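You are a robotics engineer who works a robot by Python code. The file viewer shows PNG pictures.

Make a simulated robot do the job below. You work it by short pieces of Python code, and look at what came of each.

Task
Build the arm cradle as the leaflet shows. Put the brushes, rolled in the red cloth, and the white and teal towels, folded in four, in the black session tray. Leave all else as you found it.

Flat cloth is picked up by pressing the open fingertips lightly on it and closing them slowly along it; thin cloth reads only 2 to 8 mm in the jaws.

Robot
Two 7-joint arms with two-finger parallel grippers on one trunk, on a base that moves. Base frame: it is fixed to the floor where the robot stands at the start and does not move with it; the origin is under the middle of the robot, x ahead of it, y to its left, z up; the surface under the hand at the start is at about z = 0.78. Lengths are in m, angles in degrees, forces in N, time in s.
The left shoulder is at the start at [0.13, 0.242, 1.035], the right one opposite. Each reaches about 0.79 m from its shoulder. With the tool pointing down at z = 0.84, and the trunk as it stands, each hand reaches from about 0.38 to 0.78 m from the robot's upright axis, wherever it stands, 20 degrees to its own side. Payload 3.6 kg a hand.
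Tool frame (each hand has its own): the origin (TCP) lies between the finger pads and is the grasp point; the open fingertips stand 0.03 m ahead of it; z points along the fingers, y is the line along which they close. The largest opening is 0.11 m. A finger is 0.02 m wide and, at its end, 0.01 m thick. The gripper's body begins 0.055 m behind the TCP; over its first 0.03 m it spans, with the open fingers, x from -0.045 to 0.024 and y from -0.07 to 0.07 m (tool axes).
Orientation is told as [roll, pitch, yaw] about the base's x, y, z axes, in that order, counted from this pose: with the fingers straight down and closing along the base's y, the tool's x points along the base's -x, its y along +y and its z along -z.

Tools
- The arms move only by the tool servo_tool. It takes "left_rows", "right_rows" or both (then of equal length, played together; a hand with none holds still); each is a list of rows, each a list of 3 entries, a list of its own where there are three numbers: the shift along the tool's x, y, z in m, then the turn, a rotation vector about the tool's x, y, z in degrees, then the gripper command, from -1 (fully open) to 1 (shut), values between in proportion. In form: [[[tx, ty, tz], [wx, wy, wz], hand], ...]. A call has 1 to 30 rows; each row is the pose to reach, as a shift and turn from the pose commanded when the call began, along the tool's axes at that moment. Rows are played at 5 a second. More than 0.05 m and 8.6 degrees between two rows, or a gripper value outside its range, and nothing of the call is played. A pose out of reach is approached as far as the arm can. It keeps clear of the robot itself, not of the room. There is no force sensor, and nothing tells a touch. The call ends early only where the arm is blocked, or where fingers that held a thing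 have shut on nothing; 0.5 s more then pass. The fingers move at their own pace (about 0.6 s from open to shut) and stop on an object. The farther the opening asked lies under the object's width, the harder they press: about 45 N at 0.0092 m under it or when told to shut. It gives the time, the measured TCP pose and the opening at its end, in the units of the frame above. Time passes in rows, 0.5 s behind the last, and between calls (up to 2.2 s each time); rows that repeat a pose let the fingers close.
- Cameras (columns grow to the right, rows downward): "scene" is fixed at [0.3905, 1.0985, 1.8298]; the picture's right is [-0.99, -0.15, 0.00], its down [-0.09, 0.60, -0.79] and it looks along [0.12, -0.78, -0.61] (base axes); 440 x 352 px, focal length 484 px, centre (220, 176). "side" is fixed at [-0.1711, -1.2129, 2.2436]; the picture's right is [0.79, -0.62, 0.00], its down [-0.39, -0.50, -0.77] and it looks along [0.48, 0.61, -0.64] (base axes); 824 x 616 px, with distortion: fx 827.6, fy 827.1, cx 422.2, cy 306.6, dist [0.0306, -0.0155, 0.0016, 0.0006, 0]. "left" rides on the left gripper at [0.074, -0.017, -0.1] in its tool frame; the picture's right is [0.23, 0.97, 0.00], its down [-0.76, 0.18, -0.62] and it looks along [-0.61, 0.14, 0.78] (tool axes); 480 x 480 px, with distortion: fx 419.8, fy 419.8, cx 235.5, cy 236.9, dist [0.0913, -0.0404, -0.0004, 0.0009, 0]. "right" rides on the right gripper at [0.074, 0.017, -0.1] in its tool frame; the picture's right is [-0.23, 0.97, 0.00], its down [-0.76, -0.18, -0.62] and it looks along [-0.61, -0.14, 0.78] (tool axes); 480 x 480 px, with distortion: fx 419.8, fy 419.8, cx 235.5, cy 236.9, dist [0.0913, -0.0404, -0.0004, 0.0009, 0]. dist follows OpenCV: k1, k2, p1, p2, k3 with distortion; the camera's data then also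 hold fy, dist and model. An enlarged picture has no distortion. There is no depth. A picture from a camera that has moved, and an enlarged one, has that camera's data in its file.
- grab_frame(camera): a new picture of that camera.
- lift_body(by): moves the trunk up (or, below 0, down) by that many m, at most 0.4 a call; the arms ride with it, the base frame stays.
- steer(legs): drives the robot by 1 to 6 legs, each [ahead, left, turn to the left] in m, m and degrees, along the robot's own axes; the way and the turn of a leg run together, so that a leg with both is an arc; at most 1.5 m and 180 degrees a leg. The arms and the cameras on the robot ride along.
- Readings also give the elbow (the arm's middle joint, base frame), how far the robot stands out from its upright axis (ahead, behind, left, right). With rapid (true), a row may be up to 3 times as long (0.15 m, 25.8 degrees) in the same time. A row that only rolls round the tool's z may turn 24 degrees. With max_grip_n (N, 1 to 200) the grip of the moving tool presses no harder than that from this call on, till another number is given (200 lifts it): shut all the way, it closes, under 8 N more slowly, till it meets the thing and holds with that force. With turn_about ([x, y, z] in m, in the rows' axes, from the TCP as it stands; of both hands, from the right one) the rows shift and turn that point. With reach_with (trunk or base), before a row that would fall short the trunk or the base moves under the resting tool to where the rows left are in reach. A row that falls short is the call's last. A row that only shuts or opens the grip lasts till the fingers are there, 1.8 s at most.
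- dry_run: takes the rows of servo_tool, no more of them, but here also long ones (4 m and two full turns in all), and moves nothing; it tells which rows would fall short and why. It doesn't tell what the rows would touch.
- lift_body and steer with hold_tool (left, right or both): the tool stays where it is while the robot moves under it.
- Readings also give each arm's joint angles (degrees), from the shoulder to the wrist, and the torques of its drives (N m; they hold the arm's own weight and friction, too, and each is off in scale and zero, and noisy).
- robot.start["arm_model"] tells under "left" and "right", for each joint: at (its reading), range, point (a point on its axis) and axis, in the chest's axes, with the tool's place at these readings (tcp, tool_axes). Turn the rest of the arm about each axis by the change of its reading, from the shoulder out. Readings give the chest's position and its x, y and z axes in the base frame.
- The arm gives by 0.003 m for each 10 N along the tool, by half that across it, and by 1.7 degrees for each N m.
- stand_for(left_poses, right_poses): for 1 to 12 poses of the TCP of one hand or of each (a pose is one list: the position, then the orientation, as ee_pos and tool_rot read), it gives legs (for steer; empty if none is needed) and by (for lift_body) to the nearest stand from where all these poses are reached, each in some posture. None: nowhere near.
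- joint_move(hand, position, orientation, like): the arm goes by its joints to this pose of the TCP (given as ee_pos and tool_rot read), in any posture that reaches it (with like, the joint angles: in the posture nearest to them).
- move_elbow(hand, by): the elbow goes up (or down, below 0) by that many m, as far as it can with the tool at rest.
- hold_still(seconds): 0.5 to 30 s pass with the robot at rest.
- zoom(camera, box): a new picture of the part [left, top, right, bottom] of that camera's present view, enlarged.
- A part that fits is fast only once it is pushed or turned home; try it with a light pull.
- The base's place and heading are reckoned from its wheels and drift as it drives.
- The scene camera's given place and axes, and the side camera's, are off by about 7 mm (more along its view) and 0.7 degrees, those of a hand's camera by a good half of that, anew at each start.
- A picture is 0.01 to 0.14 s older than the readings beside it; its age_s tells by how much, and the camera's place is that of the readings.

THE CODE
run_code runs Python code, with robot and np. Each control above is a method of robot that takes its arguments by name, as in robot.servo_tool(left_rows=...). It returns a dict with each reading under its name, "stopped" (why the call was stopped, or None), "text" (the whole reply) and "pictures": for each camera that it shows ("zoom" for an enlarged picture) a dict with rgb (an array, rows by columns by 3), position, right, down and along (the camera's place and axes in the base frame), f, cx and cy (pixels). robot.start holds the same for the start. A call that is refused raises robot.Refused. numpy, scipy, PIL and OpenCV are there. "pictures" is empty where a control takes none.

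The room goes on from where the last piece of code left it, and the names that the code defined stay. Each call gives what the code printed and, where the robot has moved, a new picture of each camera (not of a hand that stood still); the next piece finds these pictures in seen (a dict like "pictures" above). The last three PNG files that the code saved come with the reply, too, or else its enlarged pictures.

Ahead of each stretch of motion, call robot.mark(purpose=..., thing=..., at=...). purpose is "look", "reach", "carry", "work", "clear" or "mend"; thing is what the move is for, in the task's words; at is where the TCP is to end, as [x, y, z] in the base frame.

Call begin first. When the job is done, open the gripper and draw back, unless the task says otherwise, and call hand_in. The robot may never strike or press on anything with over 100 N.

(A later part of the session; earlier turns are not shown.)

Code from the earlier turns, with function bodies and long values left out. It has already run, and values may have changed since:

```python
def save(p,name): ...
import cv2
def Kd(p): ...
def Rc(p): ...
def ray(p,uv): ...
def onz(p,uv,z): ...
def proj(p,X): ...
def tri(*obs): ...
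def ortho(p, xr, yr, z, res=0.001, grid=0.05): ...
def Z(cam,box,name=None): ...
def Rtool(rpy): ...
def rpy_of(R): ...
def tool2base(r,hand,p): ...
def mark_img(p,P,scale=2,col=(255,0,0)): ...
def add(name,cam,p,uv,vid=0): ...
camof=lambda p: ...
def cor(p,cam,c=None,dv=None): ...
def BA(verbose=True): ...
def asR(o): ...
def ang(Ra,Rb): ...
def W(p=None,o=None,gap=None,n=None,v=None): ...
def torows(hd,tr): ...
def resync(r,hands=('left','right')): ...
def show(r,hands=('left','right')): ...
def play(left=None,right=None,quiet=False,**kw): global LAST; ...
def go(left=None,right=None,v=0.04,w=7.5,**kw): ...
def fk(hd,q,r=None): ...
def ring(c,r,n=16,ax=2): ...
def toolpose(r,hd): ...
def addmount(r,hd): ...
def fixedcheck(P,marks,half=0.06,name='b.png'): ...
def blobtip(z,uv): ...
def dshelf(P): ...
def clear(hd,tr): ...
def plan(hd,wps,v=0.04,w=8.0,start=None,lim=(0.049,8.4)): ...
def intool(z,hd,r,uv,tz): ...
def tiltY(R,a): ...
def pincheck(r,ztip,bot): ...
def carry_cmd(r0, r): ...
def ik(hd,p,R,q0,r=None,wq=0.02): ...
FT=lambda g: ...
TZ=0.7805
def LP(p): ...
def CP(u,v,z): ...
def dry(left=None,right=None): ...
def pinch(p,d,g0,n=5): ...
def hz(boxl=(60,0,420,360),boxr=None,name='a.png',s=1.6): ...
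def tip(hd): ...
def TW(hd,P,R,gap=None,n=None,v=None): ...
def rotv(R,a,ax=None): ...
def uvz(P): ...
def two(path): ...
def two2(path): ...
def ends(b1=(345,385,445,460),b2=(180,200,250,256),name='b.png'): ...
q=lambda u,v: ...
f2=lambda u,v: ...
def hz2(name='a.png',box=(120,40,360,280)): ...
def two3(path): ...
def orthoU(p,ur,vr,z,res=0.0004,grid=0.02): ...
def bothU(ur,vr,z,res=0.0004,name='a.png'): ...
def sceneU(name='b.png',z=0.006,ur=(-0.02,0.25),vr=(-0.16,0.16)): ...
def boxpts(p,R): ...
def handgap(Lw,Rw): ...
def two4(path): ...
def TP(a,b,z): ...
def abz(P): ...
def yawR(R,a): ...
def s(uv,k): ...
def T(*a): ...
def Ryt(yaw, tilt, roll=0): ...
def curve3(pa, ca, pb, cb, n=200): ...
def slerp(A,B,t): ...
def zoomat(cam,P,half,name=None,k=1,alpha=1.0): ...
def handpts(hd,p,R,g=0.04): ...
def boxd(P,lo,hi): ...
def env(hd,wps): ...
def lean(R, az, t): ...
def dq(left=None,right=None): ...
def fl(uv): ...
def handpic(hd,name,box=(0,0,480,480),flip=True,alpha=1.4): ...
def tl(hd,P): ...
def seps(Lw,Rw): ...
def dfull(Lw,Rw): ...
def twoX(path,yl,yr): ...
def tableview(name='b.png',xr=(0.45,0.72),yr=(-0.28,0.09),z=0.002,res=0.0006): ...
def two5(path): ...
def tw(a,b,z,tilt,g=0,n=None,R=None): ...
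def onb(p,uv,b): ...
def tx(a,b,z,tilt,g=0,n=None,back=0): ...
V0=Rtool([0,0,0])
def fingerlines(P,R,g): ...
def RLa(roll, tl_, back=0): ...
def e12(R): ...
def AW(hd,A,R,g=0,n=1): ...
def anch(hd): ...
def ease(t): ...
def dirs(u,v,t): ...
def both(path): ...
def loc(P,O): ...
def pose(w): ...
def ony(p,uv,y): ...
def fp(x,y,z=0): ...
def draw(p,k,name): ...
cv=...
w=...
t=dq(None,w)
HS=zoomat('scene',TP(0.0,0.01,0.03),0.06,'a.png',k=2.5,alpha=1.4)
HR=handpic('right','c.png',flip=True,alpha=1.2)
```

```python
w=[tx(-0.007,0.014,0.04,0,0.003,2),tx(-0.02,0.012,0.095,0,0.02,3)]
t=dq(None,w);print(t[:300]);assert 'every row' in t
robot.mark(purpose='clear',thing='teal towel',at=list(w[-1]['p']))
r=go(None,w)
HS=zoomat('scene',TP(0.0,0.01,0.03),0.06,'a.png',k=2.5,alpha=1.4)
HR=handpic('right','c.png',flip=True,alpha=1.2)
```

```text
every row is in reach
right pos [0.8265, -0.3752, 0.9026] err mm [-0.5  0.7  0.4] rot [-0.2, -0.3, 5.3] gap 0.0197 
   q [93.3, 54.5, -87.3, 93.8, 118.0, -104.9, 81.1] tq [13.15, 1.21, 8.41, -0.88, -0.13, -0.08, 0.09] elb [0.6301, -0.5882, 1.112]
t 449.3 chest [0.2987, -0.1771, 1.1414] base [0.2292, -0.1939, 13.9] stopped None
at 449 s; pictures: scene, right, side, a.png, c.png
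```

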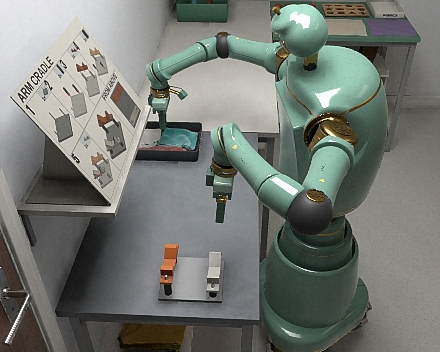

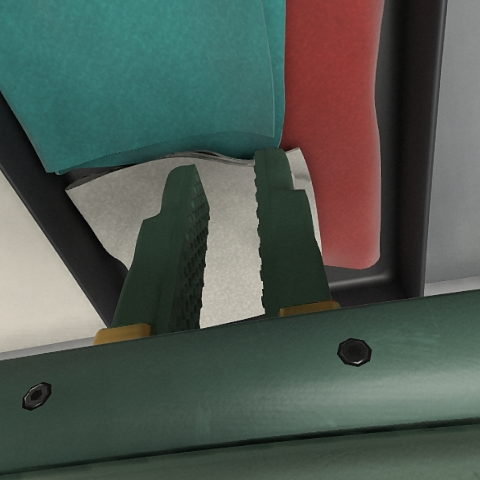

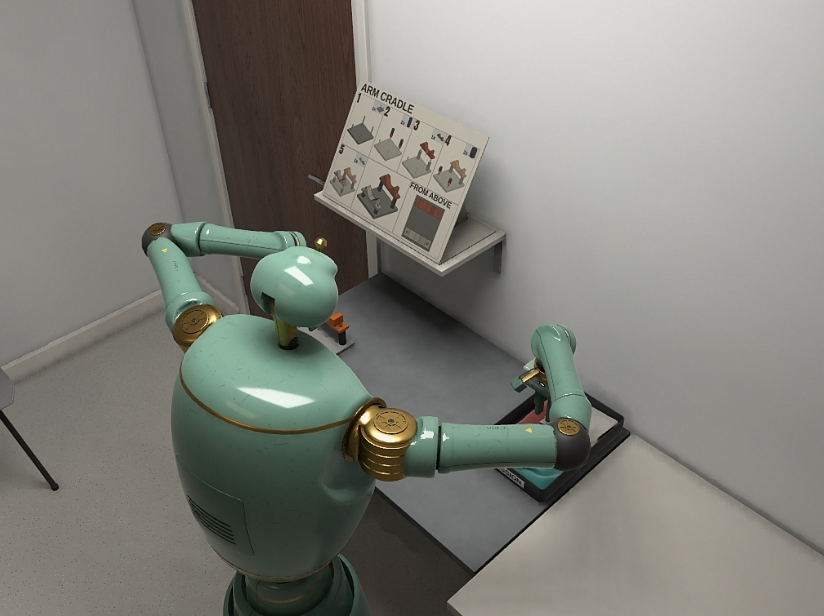

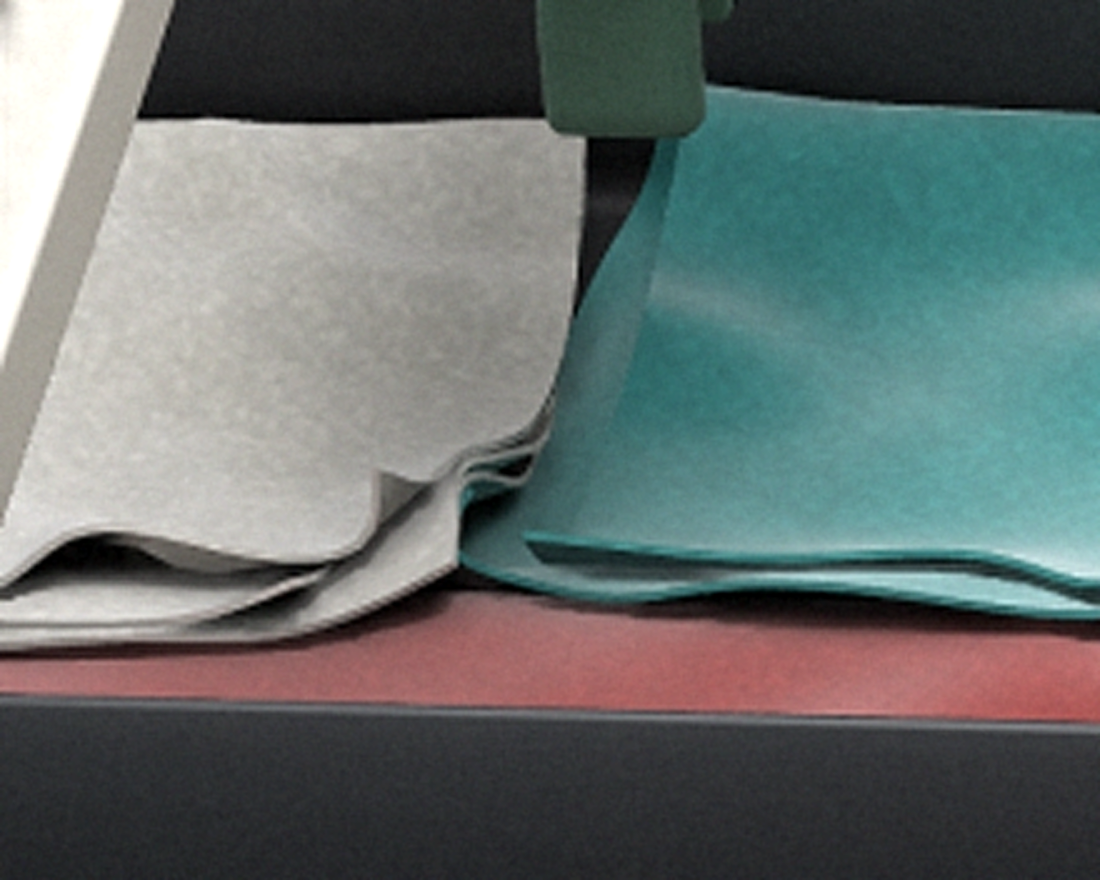

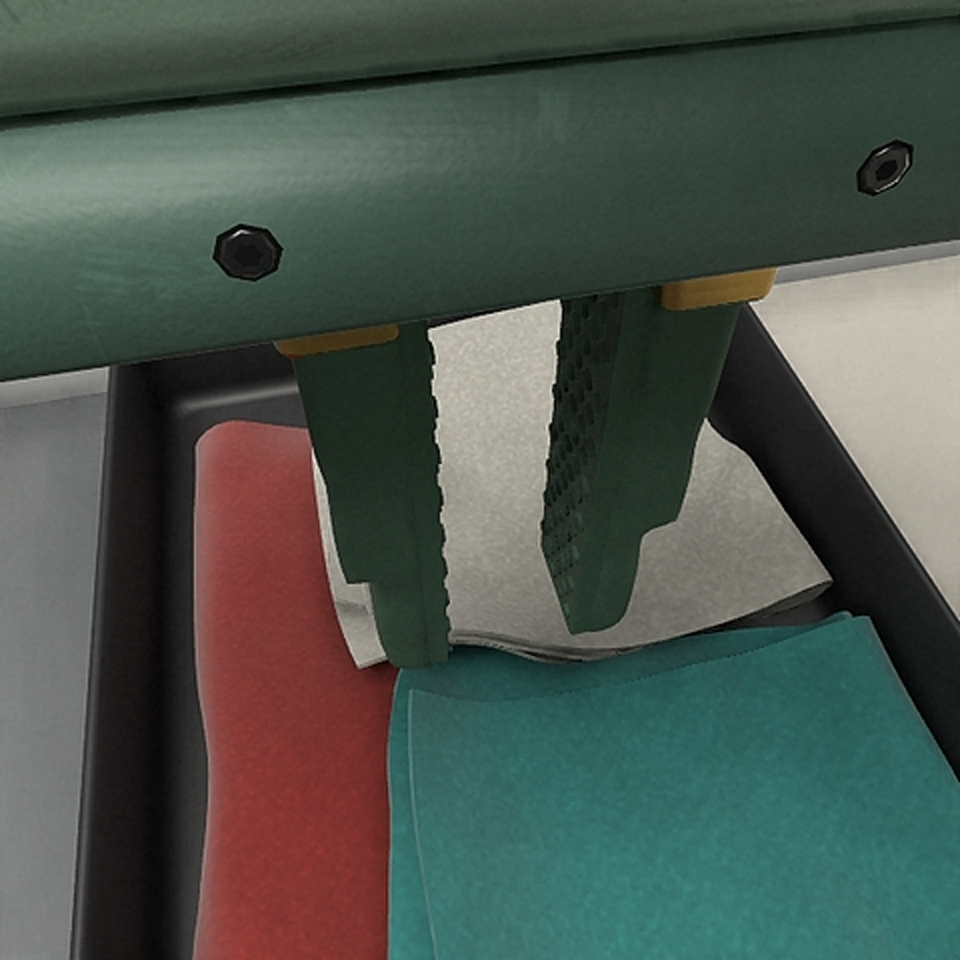

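```python
for P in ([0.62,-0.20,TZ+0.19],[0.60,-0.14,TZ+0.16]):
    w=[TW('right',[0.76,-0.31,TZ+0.15],yawR(V0,10),0.06,3),TW('right',P,lean(yawR(V0,20),200,6),0.10,5)]
    t=dq(None,w);print(t[:300]);env('right',w);print(handgap(None,w).min())
```

```text
every row is in reach
right min cradle 0.315 table 0.113 tray 0.071 shelf 0.124
0.223
every row is in reach
right min cradle 0.249 table 0.113 tray 0.071 shelf 0.113
0.16
at 449 s; pictures: scene, side
```

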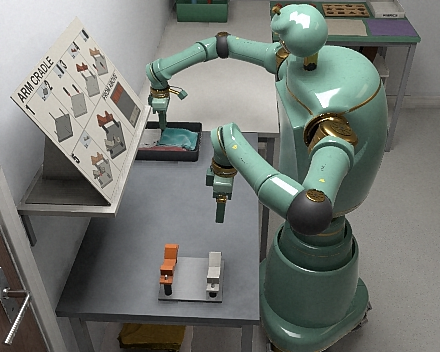

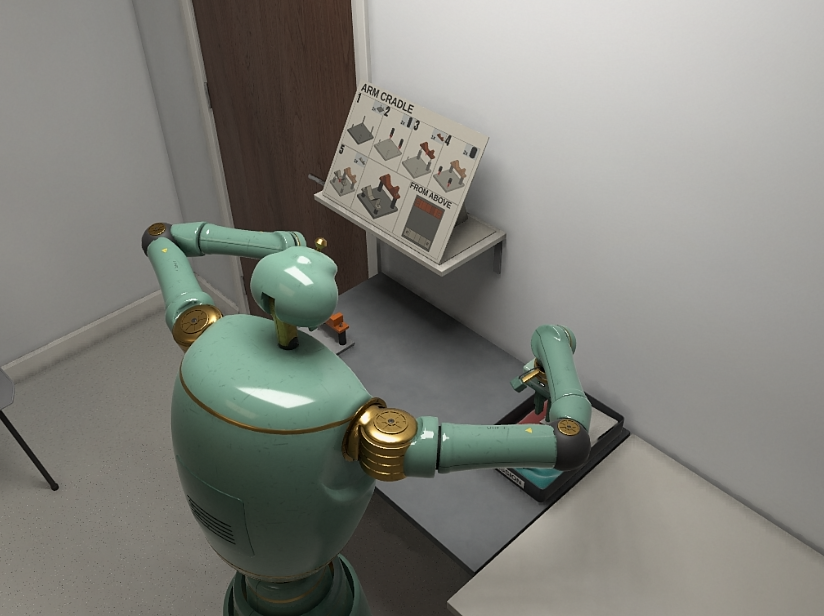

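```python
w=[TW('right',[0.76,-0.30,TZ+0.15],yawR(V0,4),0.06,3),TW('right',[0.63,-0.16,TZ+0.20],lean(yawR(V0,-8),200,8),0.105,6)]
t=dq(None,w);print(t[:200]);o=env('right',w);assert 'every row' in t and handgap(None,w).min()>0.1
robot.mark(purpose='clear',thing='session tray',at=list(w[-1]['p']))
r=go(None,w)
HS=zoomat('scene',TP(-0.02,0.0,0.03),0.13,'a.png',k=2.5,alpha=1.4)
HD=zoomat('side',TP(0.0,0.0,0.03),0.15,'b.png',k=1.5,alpha=1.5)
HD2=zoomat('side',TP(0.075,-0.02,0.025),0.075,'c.png',k=1.5,alpha=1.5)
```

```text
every row is in reach
right min cradle 0.279 table 0.113 tray 0.069 shelf 0.093
right pos [0.6249, -0.1665, 1.0075] err mm [-1.2 -0.1  0.6] rot [3.9, -7.2, -8.3] gap 0.1047 
   q [118.1, 27.4, -95.1, 125.6, 127.0, -100.9, 151.0] tq [10.93, 1.18, 8.01, -2.67, -0.4, 0.03, 0.09] elb [0.674, -0.4539, 1.2209]
t 451.6 chest [0.2986, -0.1775, 1.1414] base [0.2292, -0.194, 13.9] stopped None
at 452 s; pictures: scene, right, side, a.png, b.png, c.png
```

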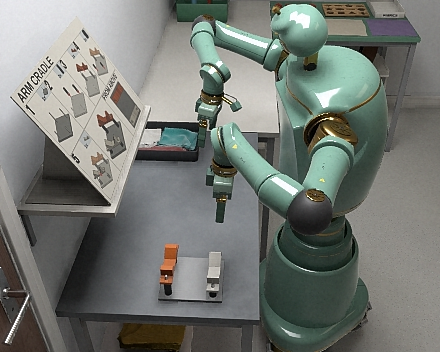

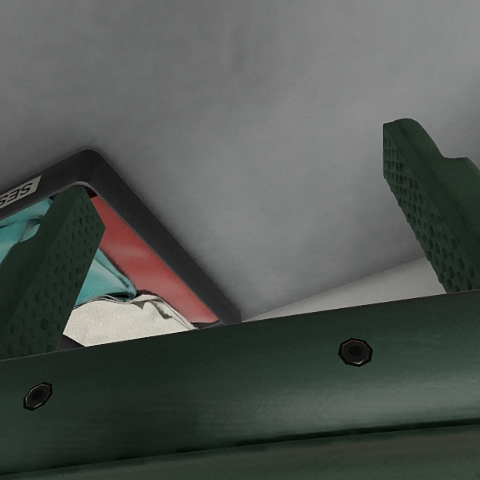

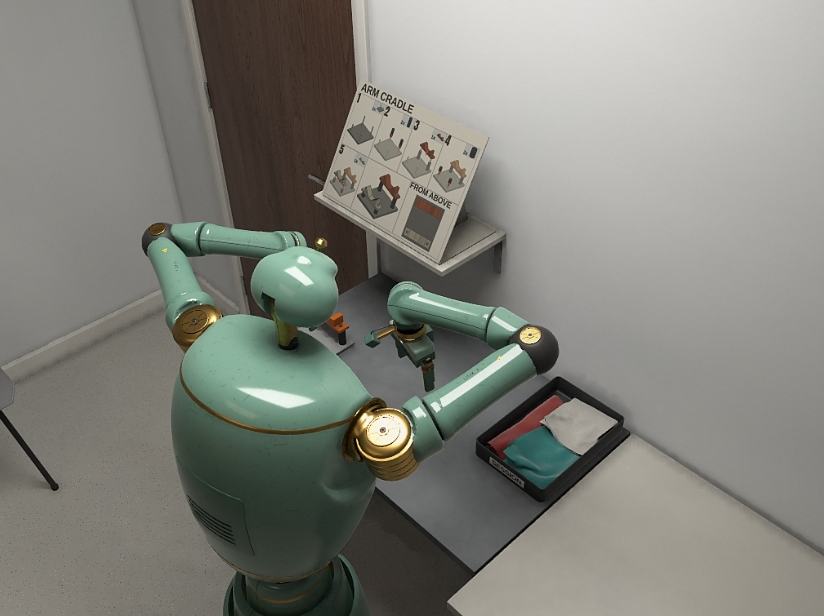

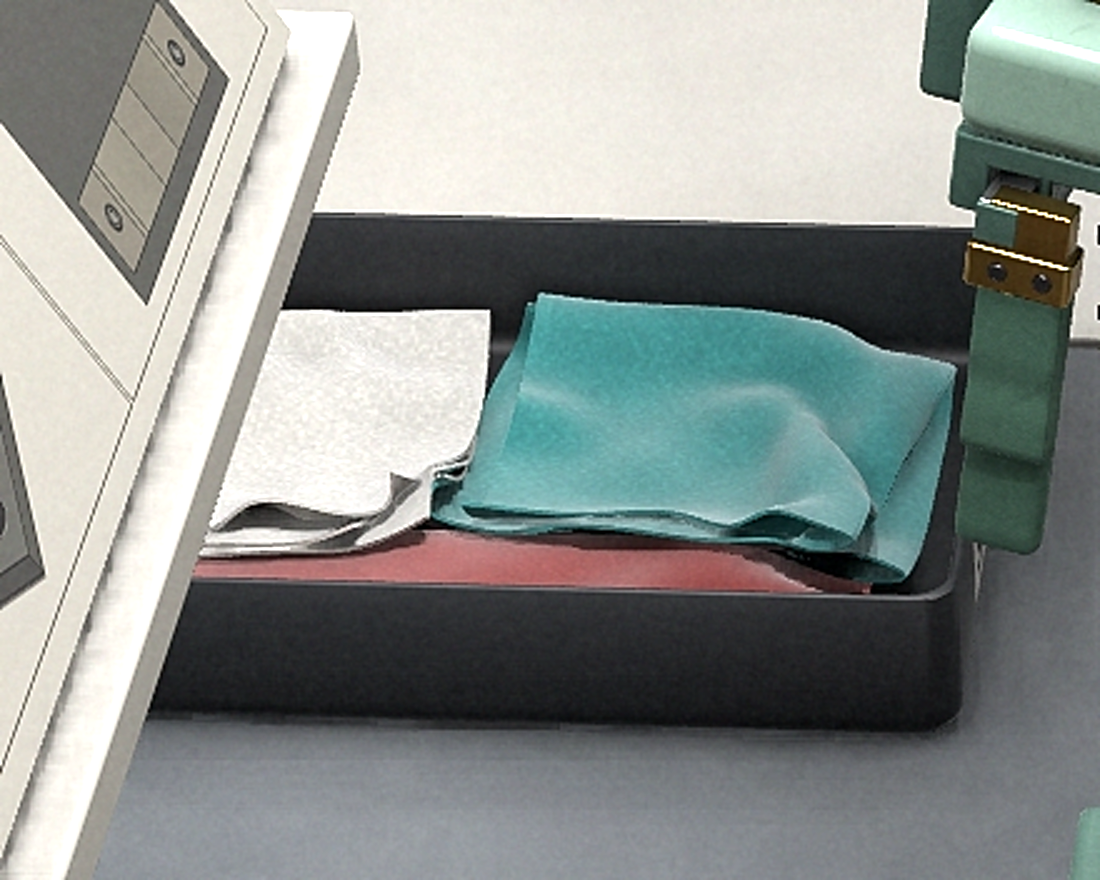

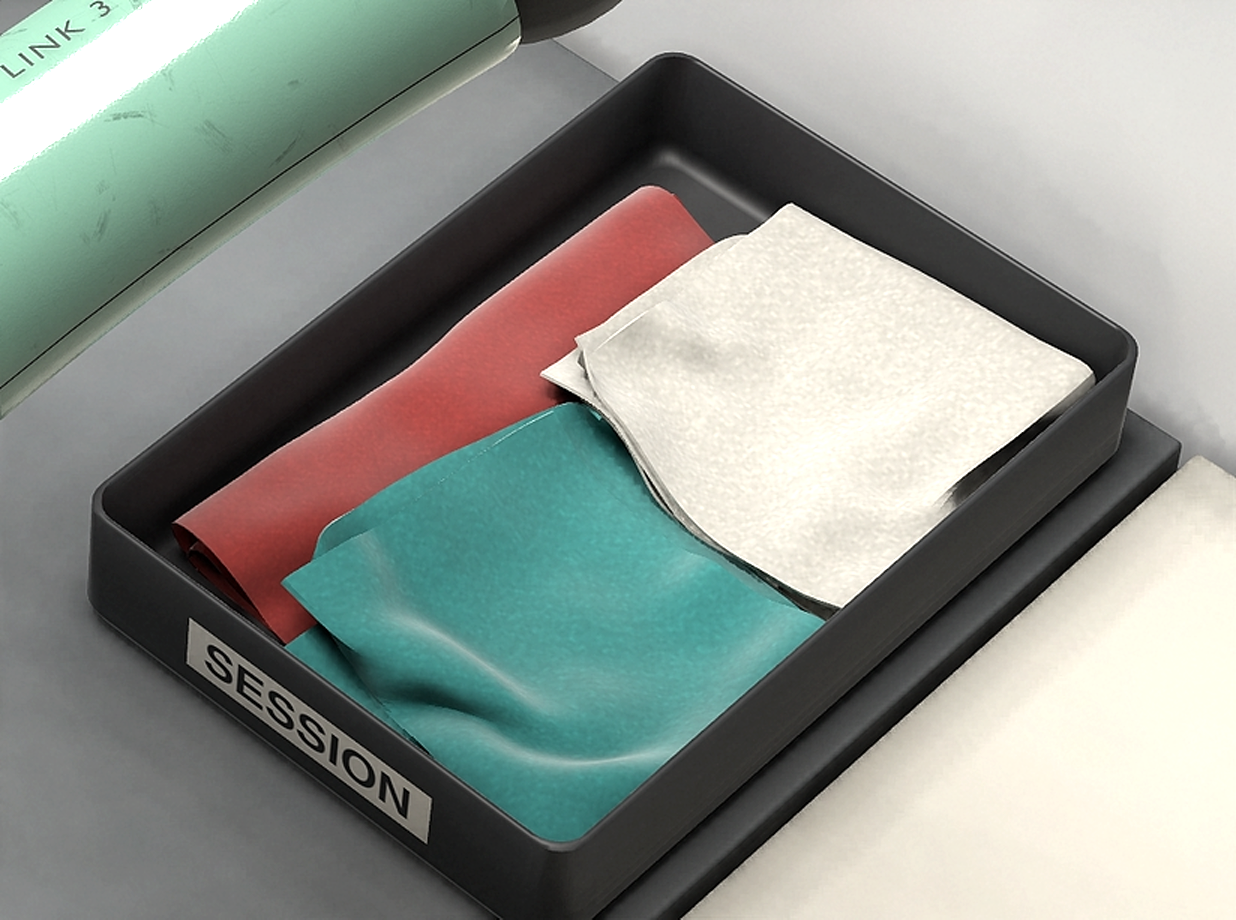

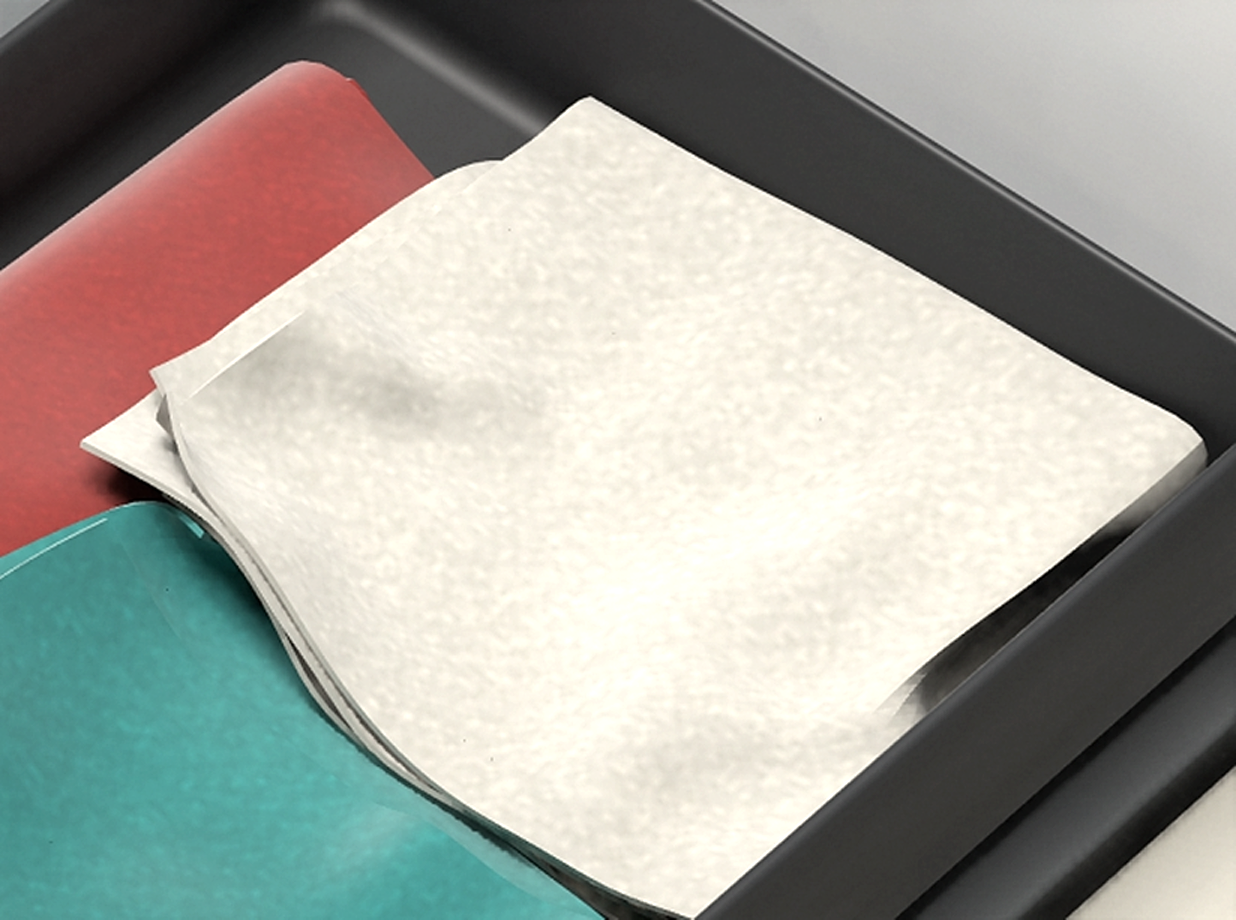

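```python
z=Z('side',[318,80,494,262]);save(cv2.resize(z['rgb'],None,fx=1.6,fy=1.6,interpolation=cv2.INTER_CUBIC),'a.png')
HS=zoomat('scene',(0.60,0.25,TZ+0.04),0.11,'b.png',k=2.5,alpha=1.2)
HL=handpic('left','c.png',flip=True,alpha=1.3)
```

```text
at 452 s; pictures: a.png, b.png, c.png
```

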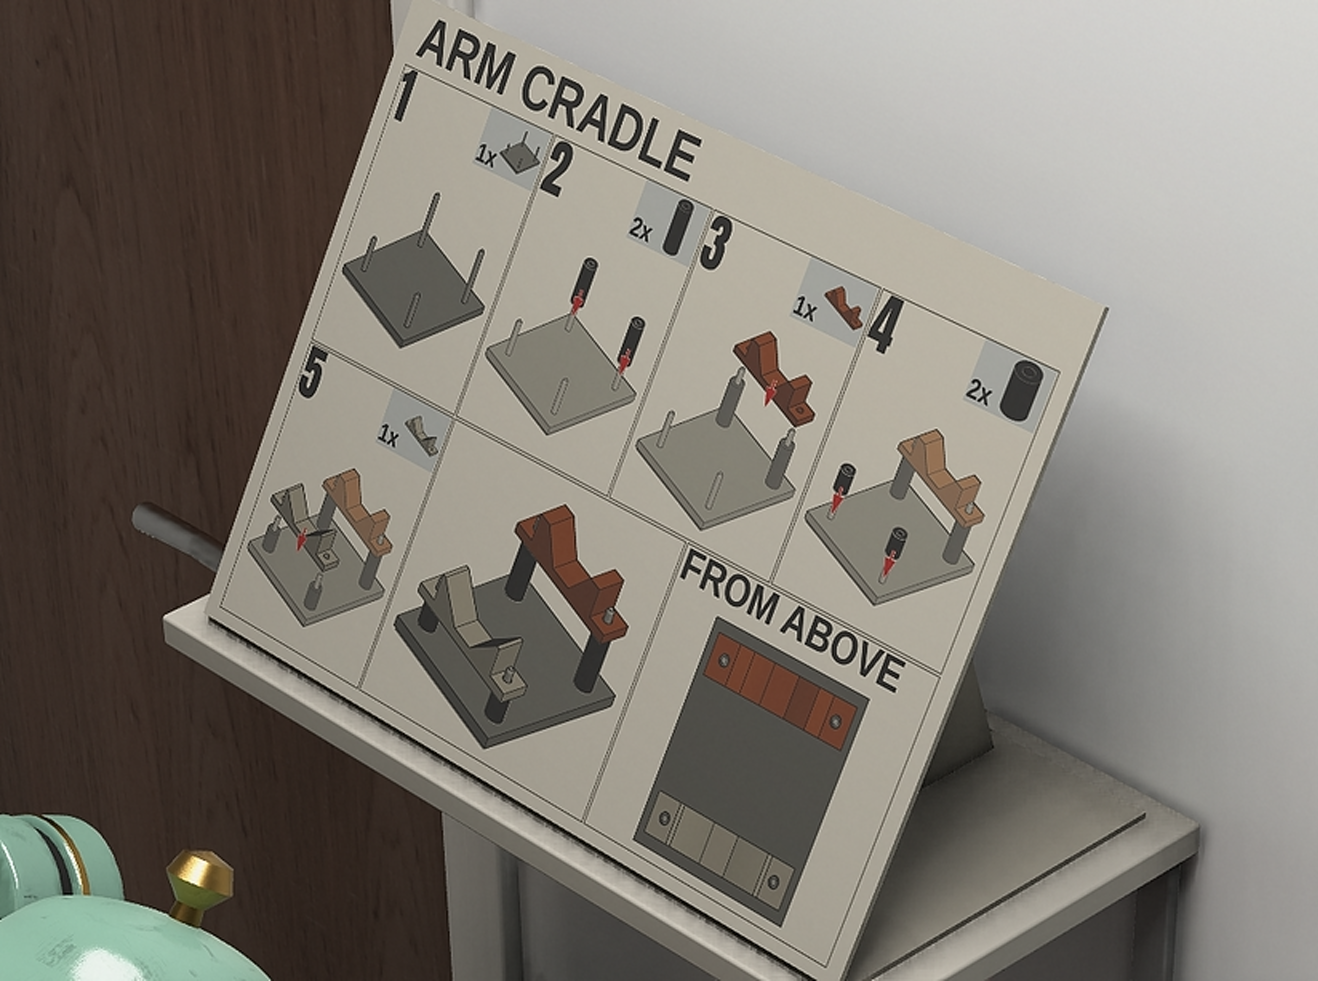

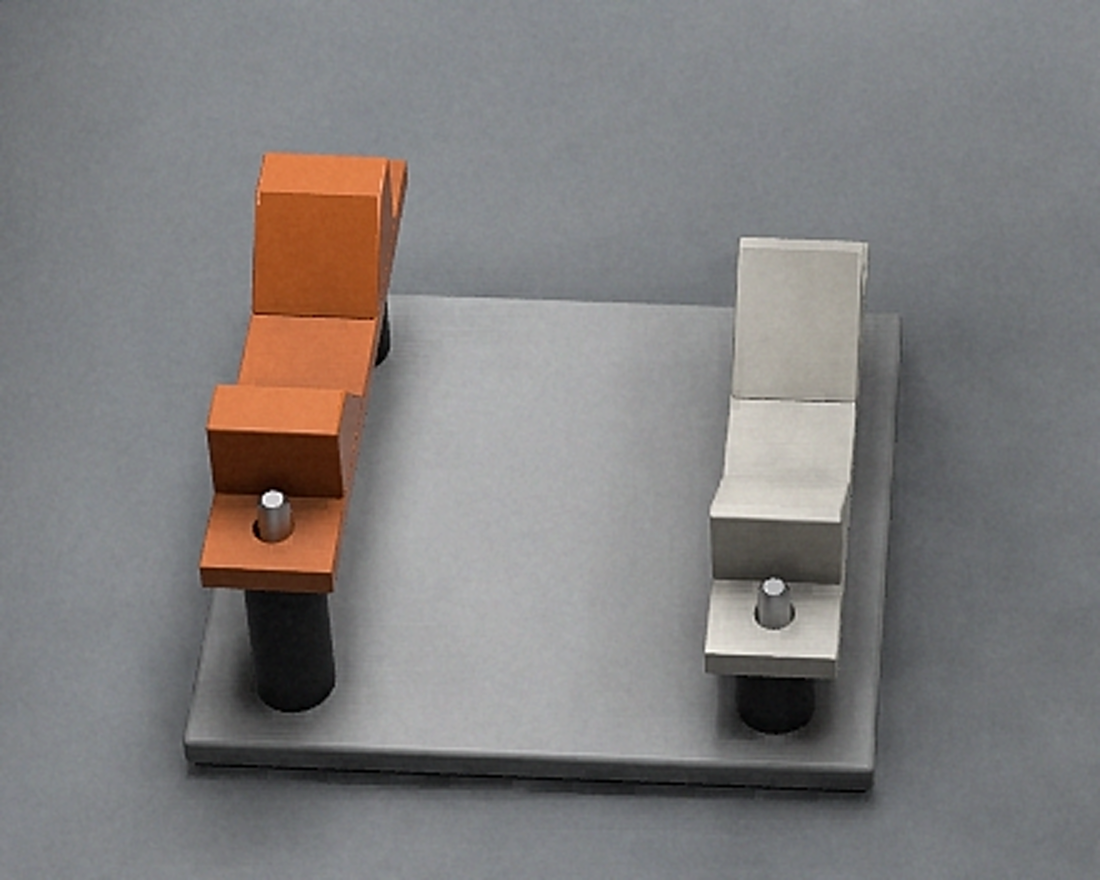

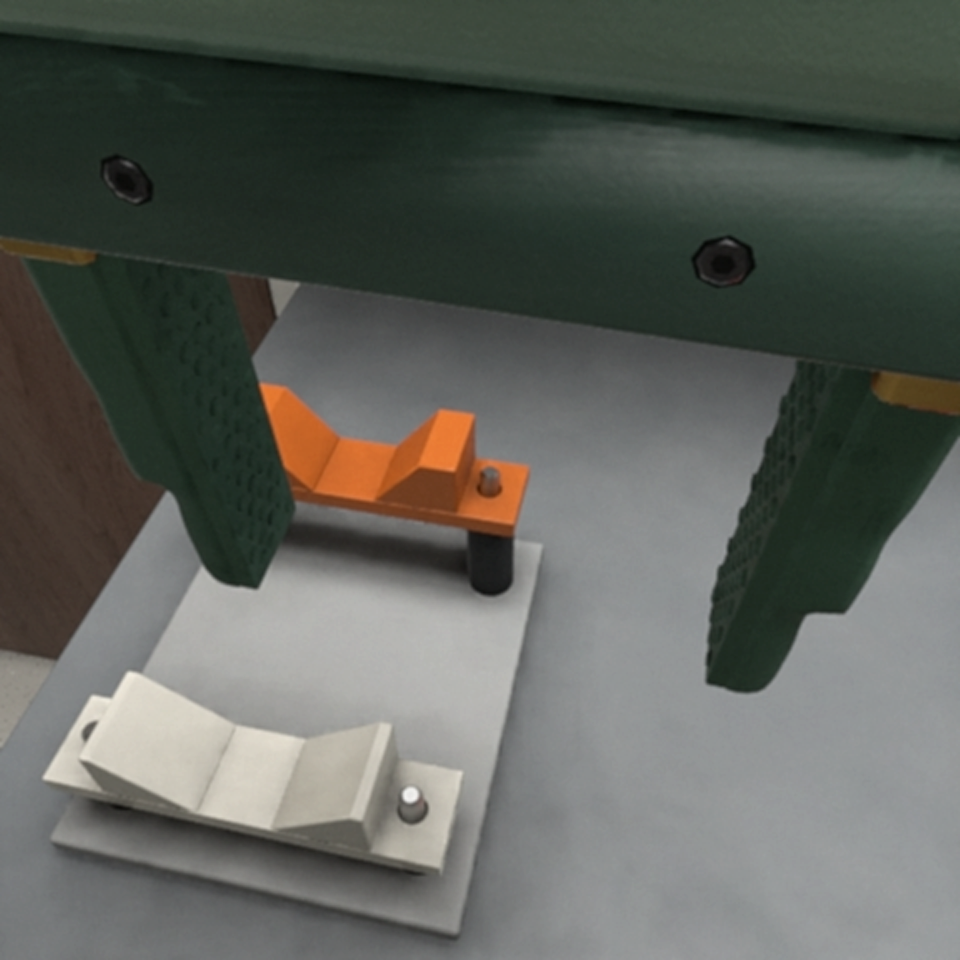

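Request:
hand_in()

```text
Handed in.
```

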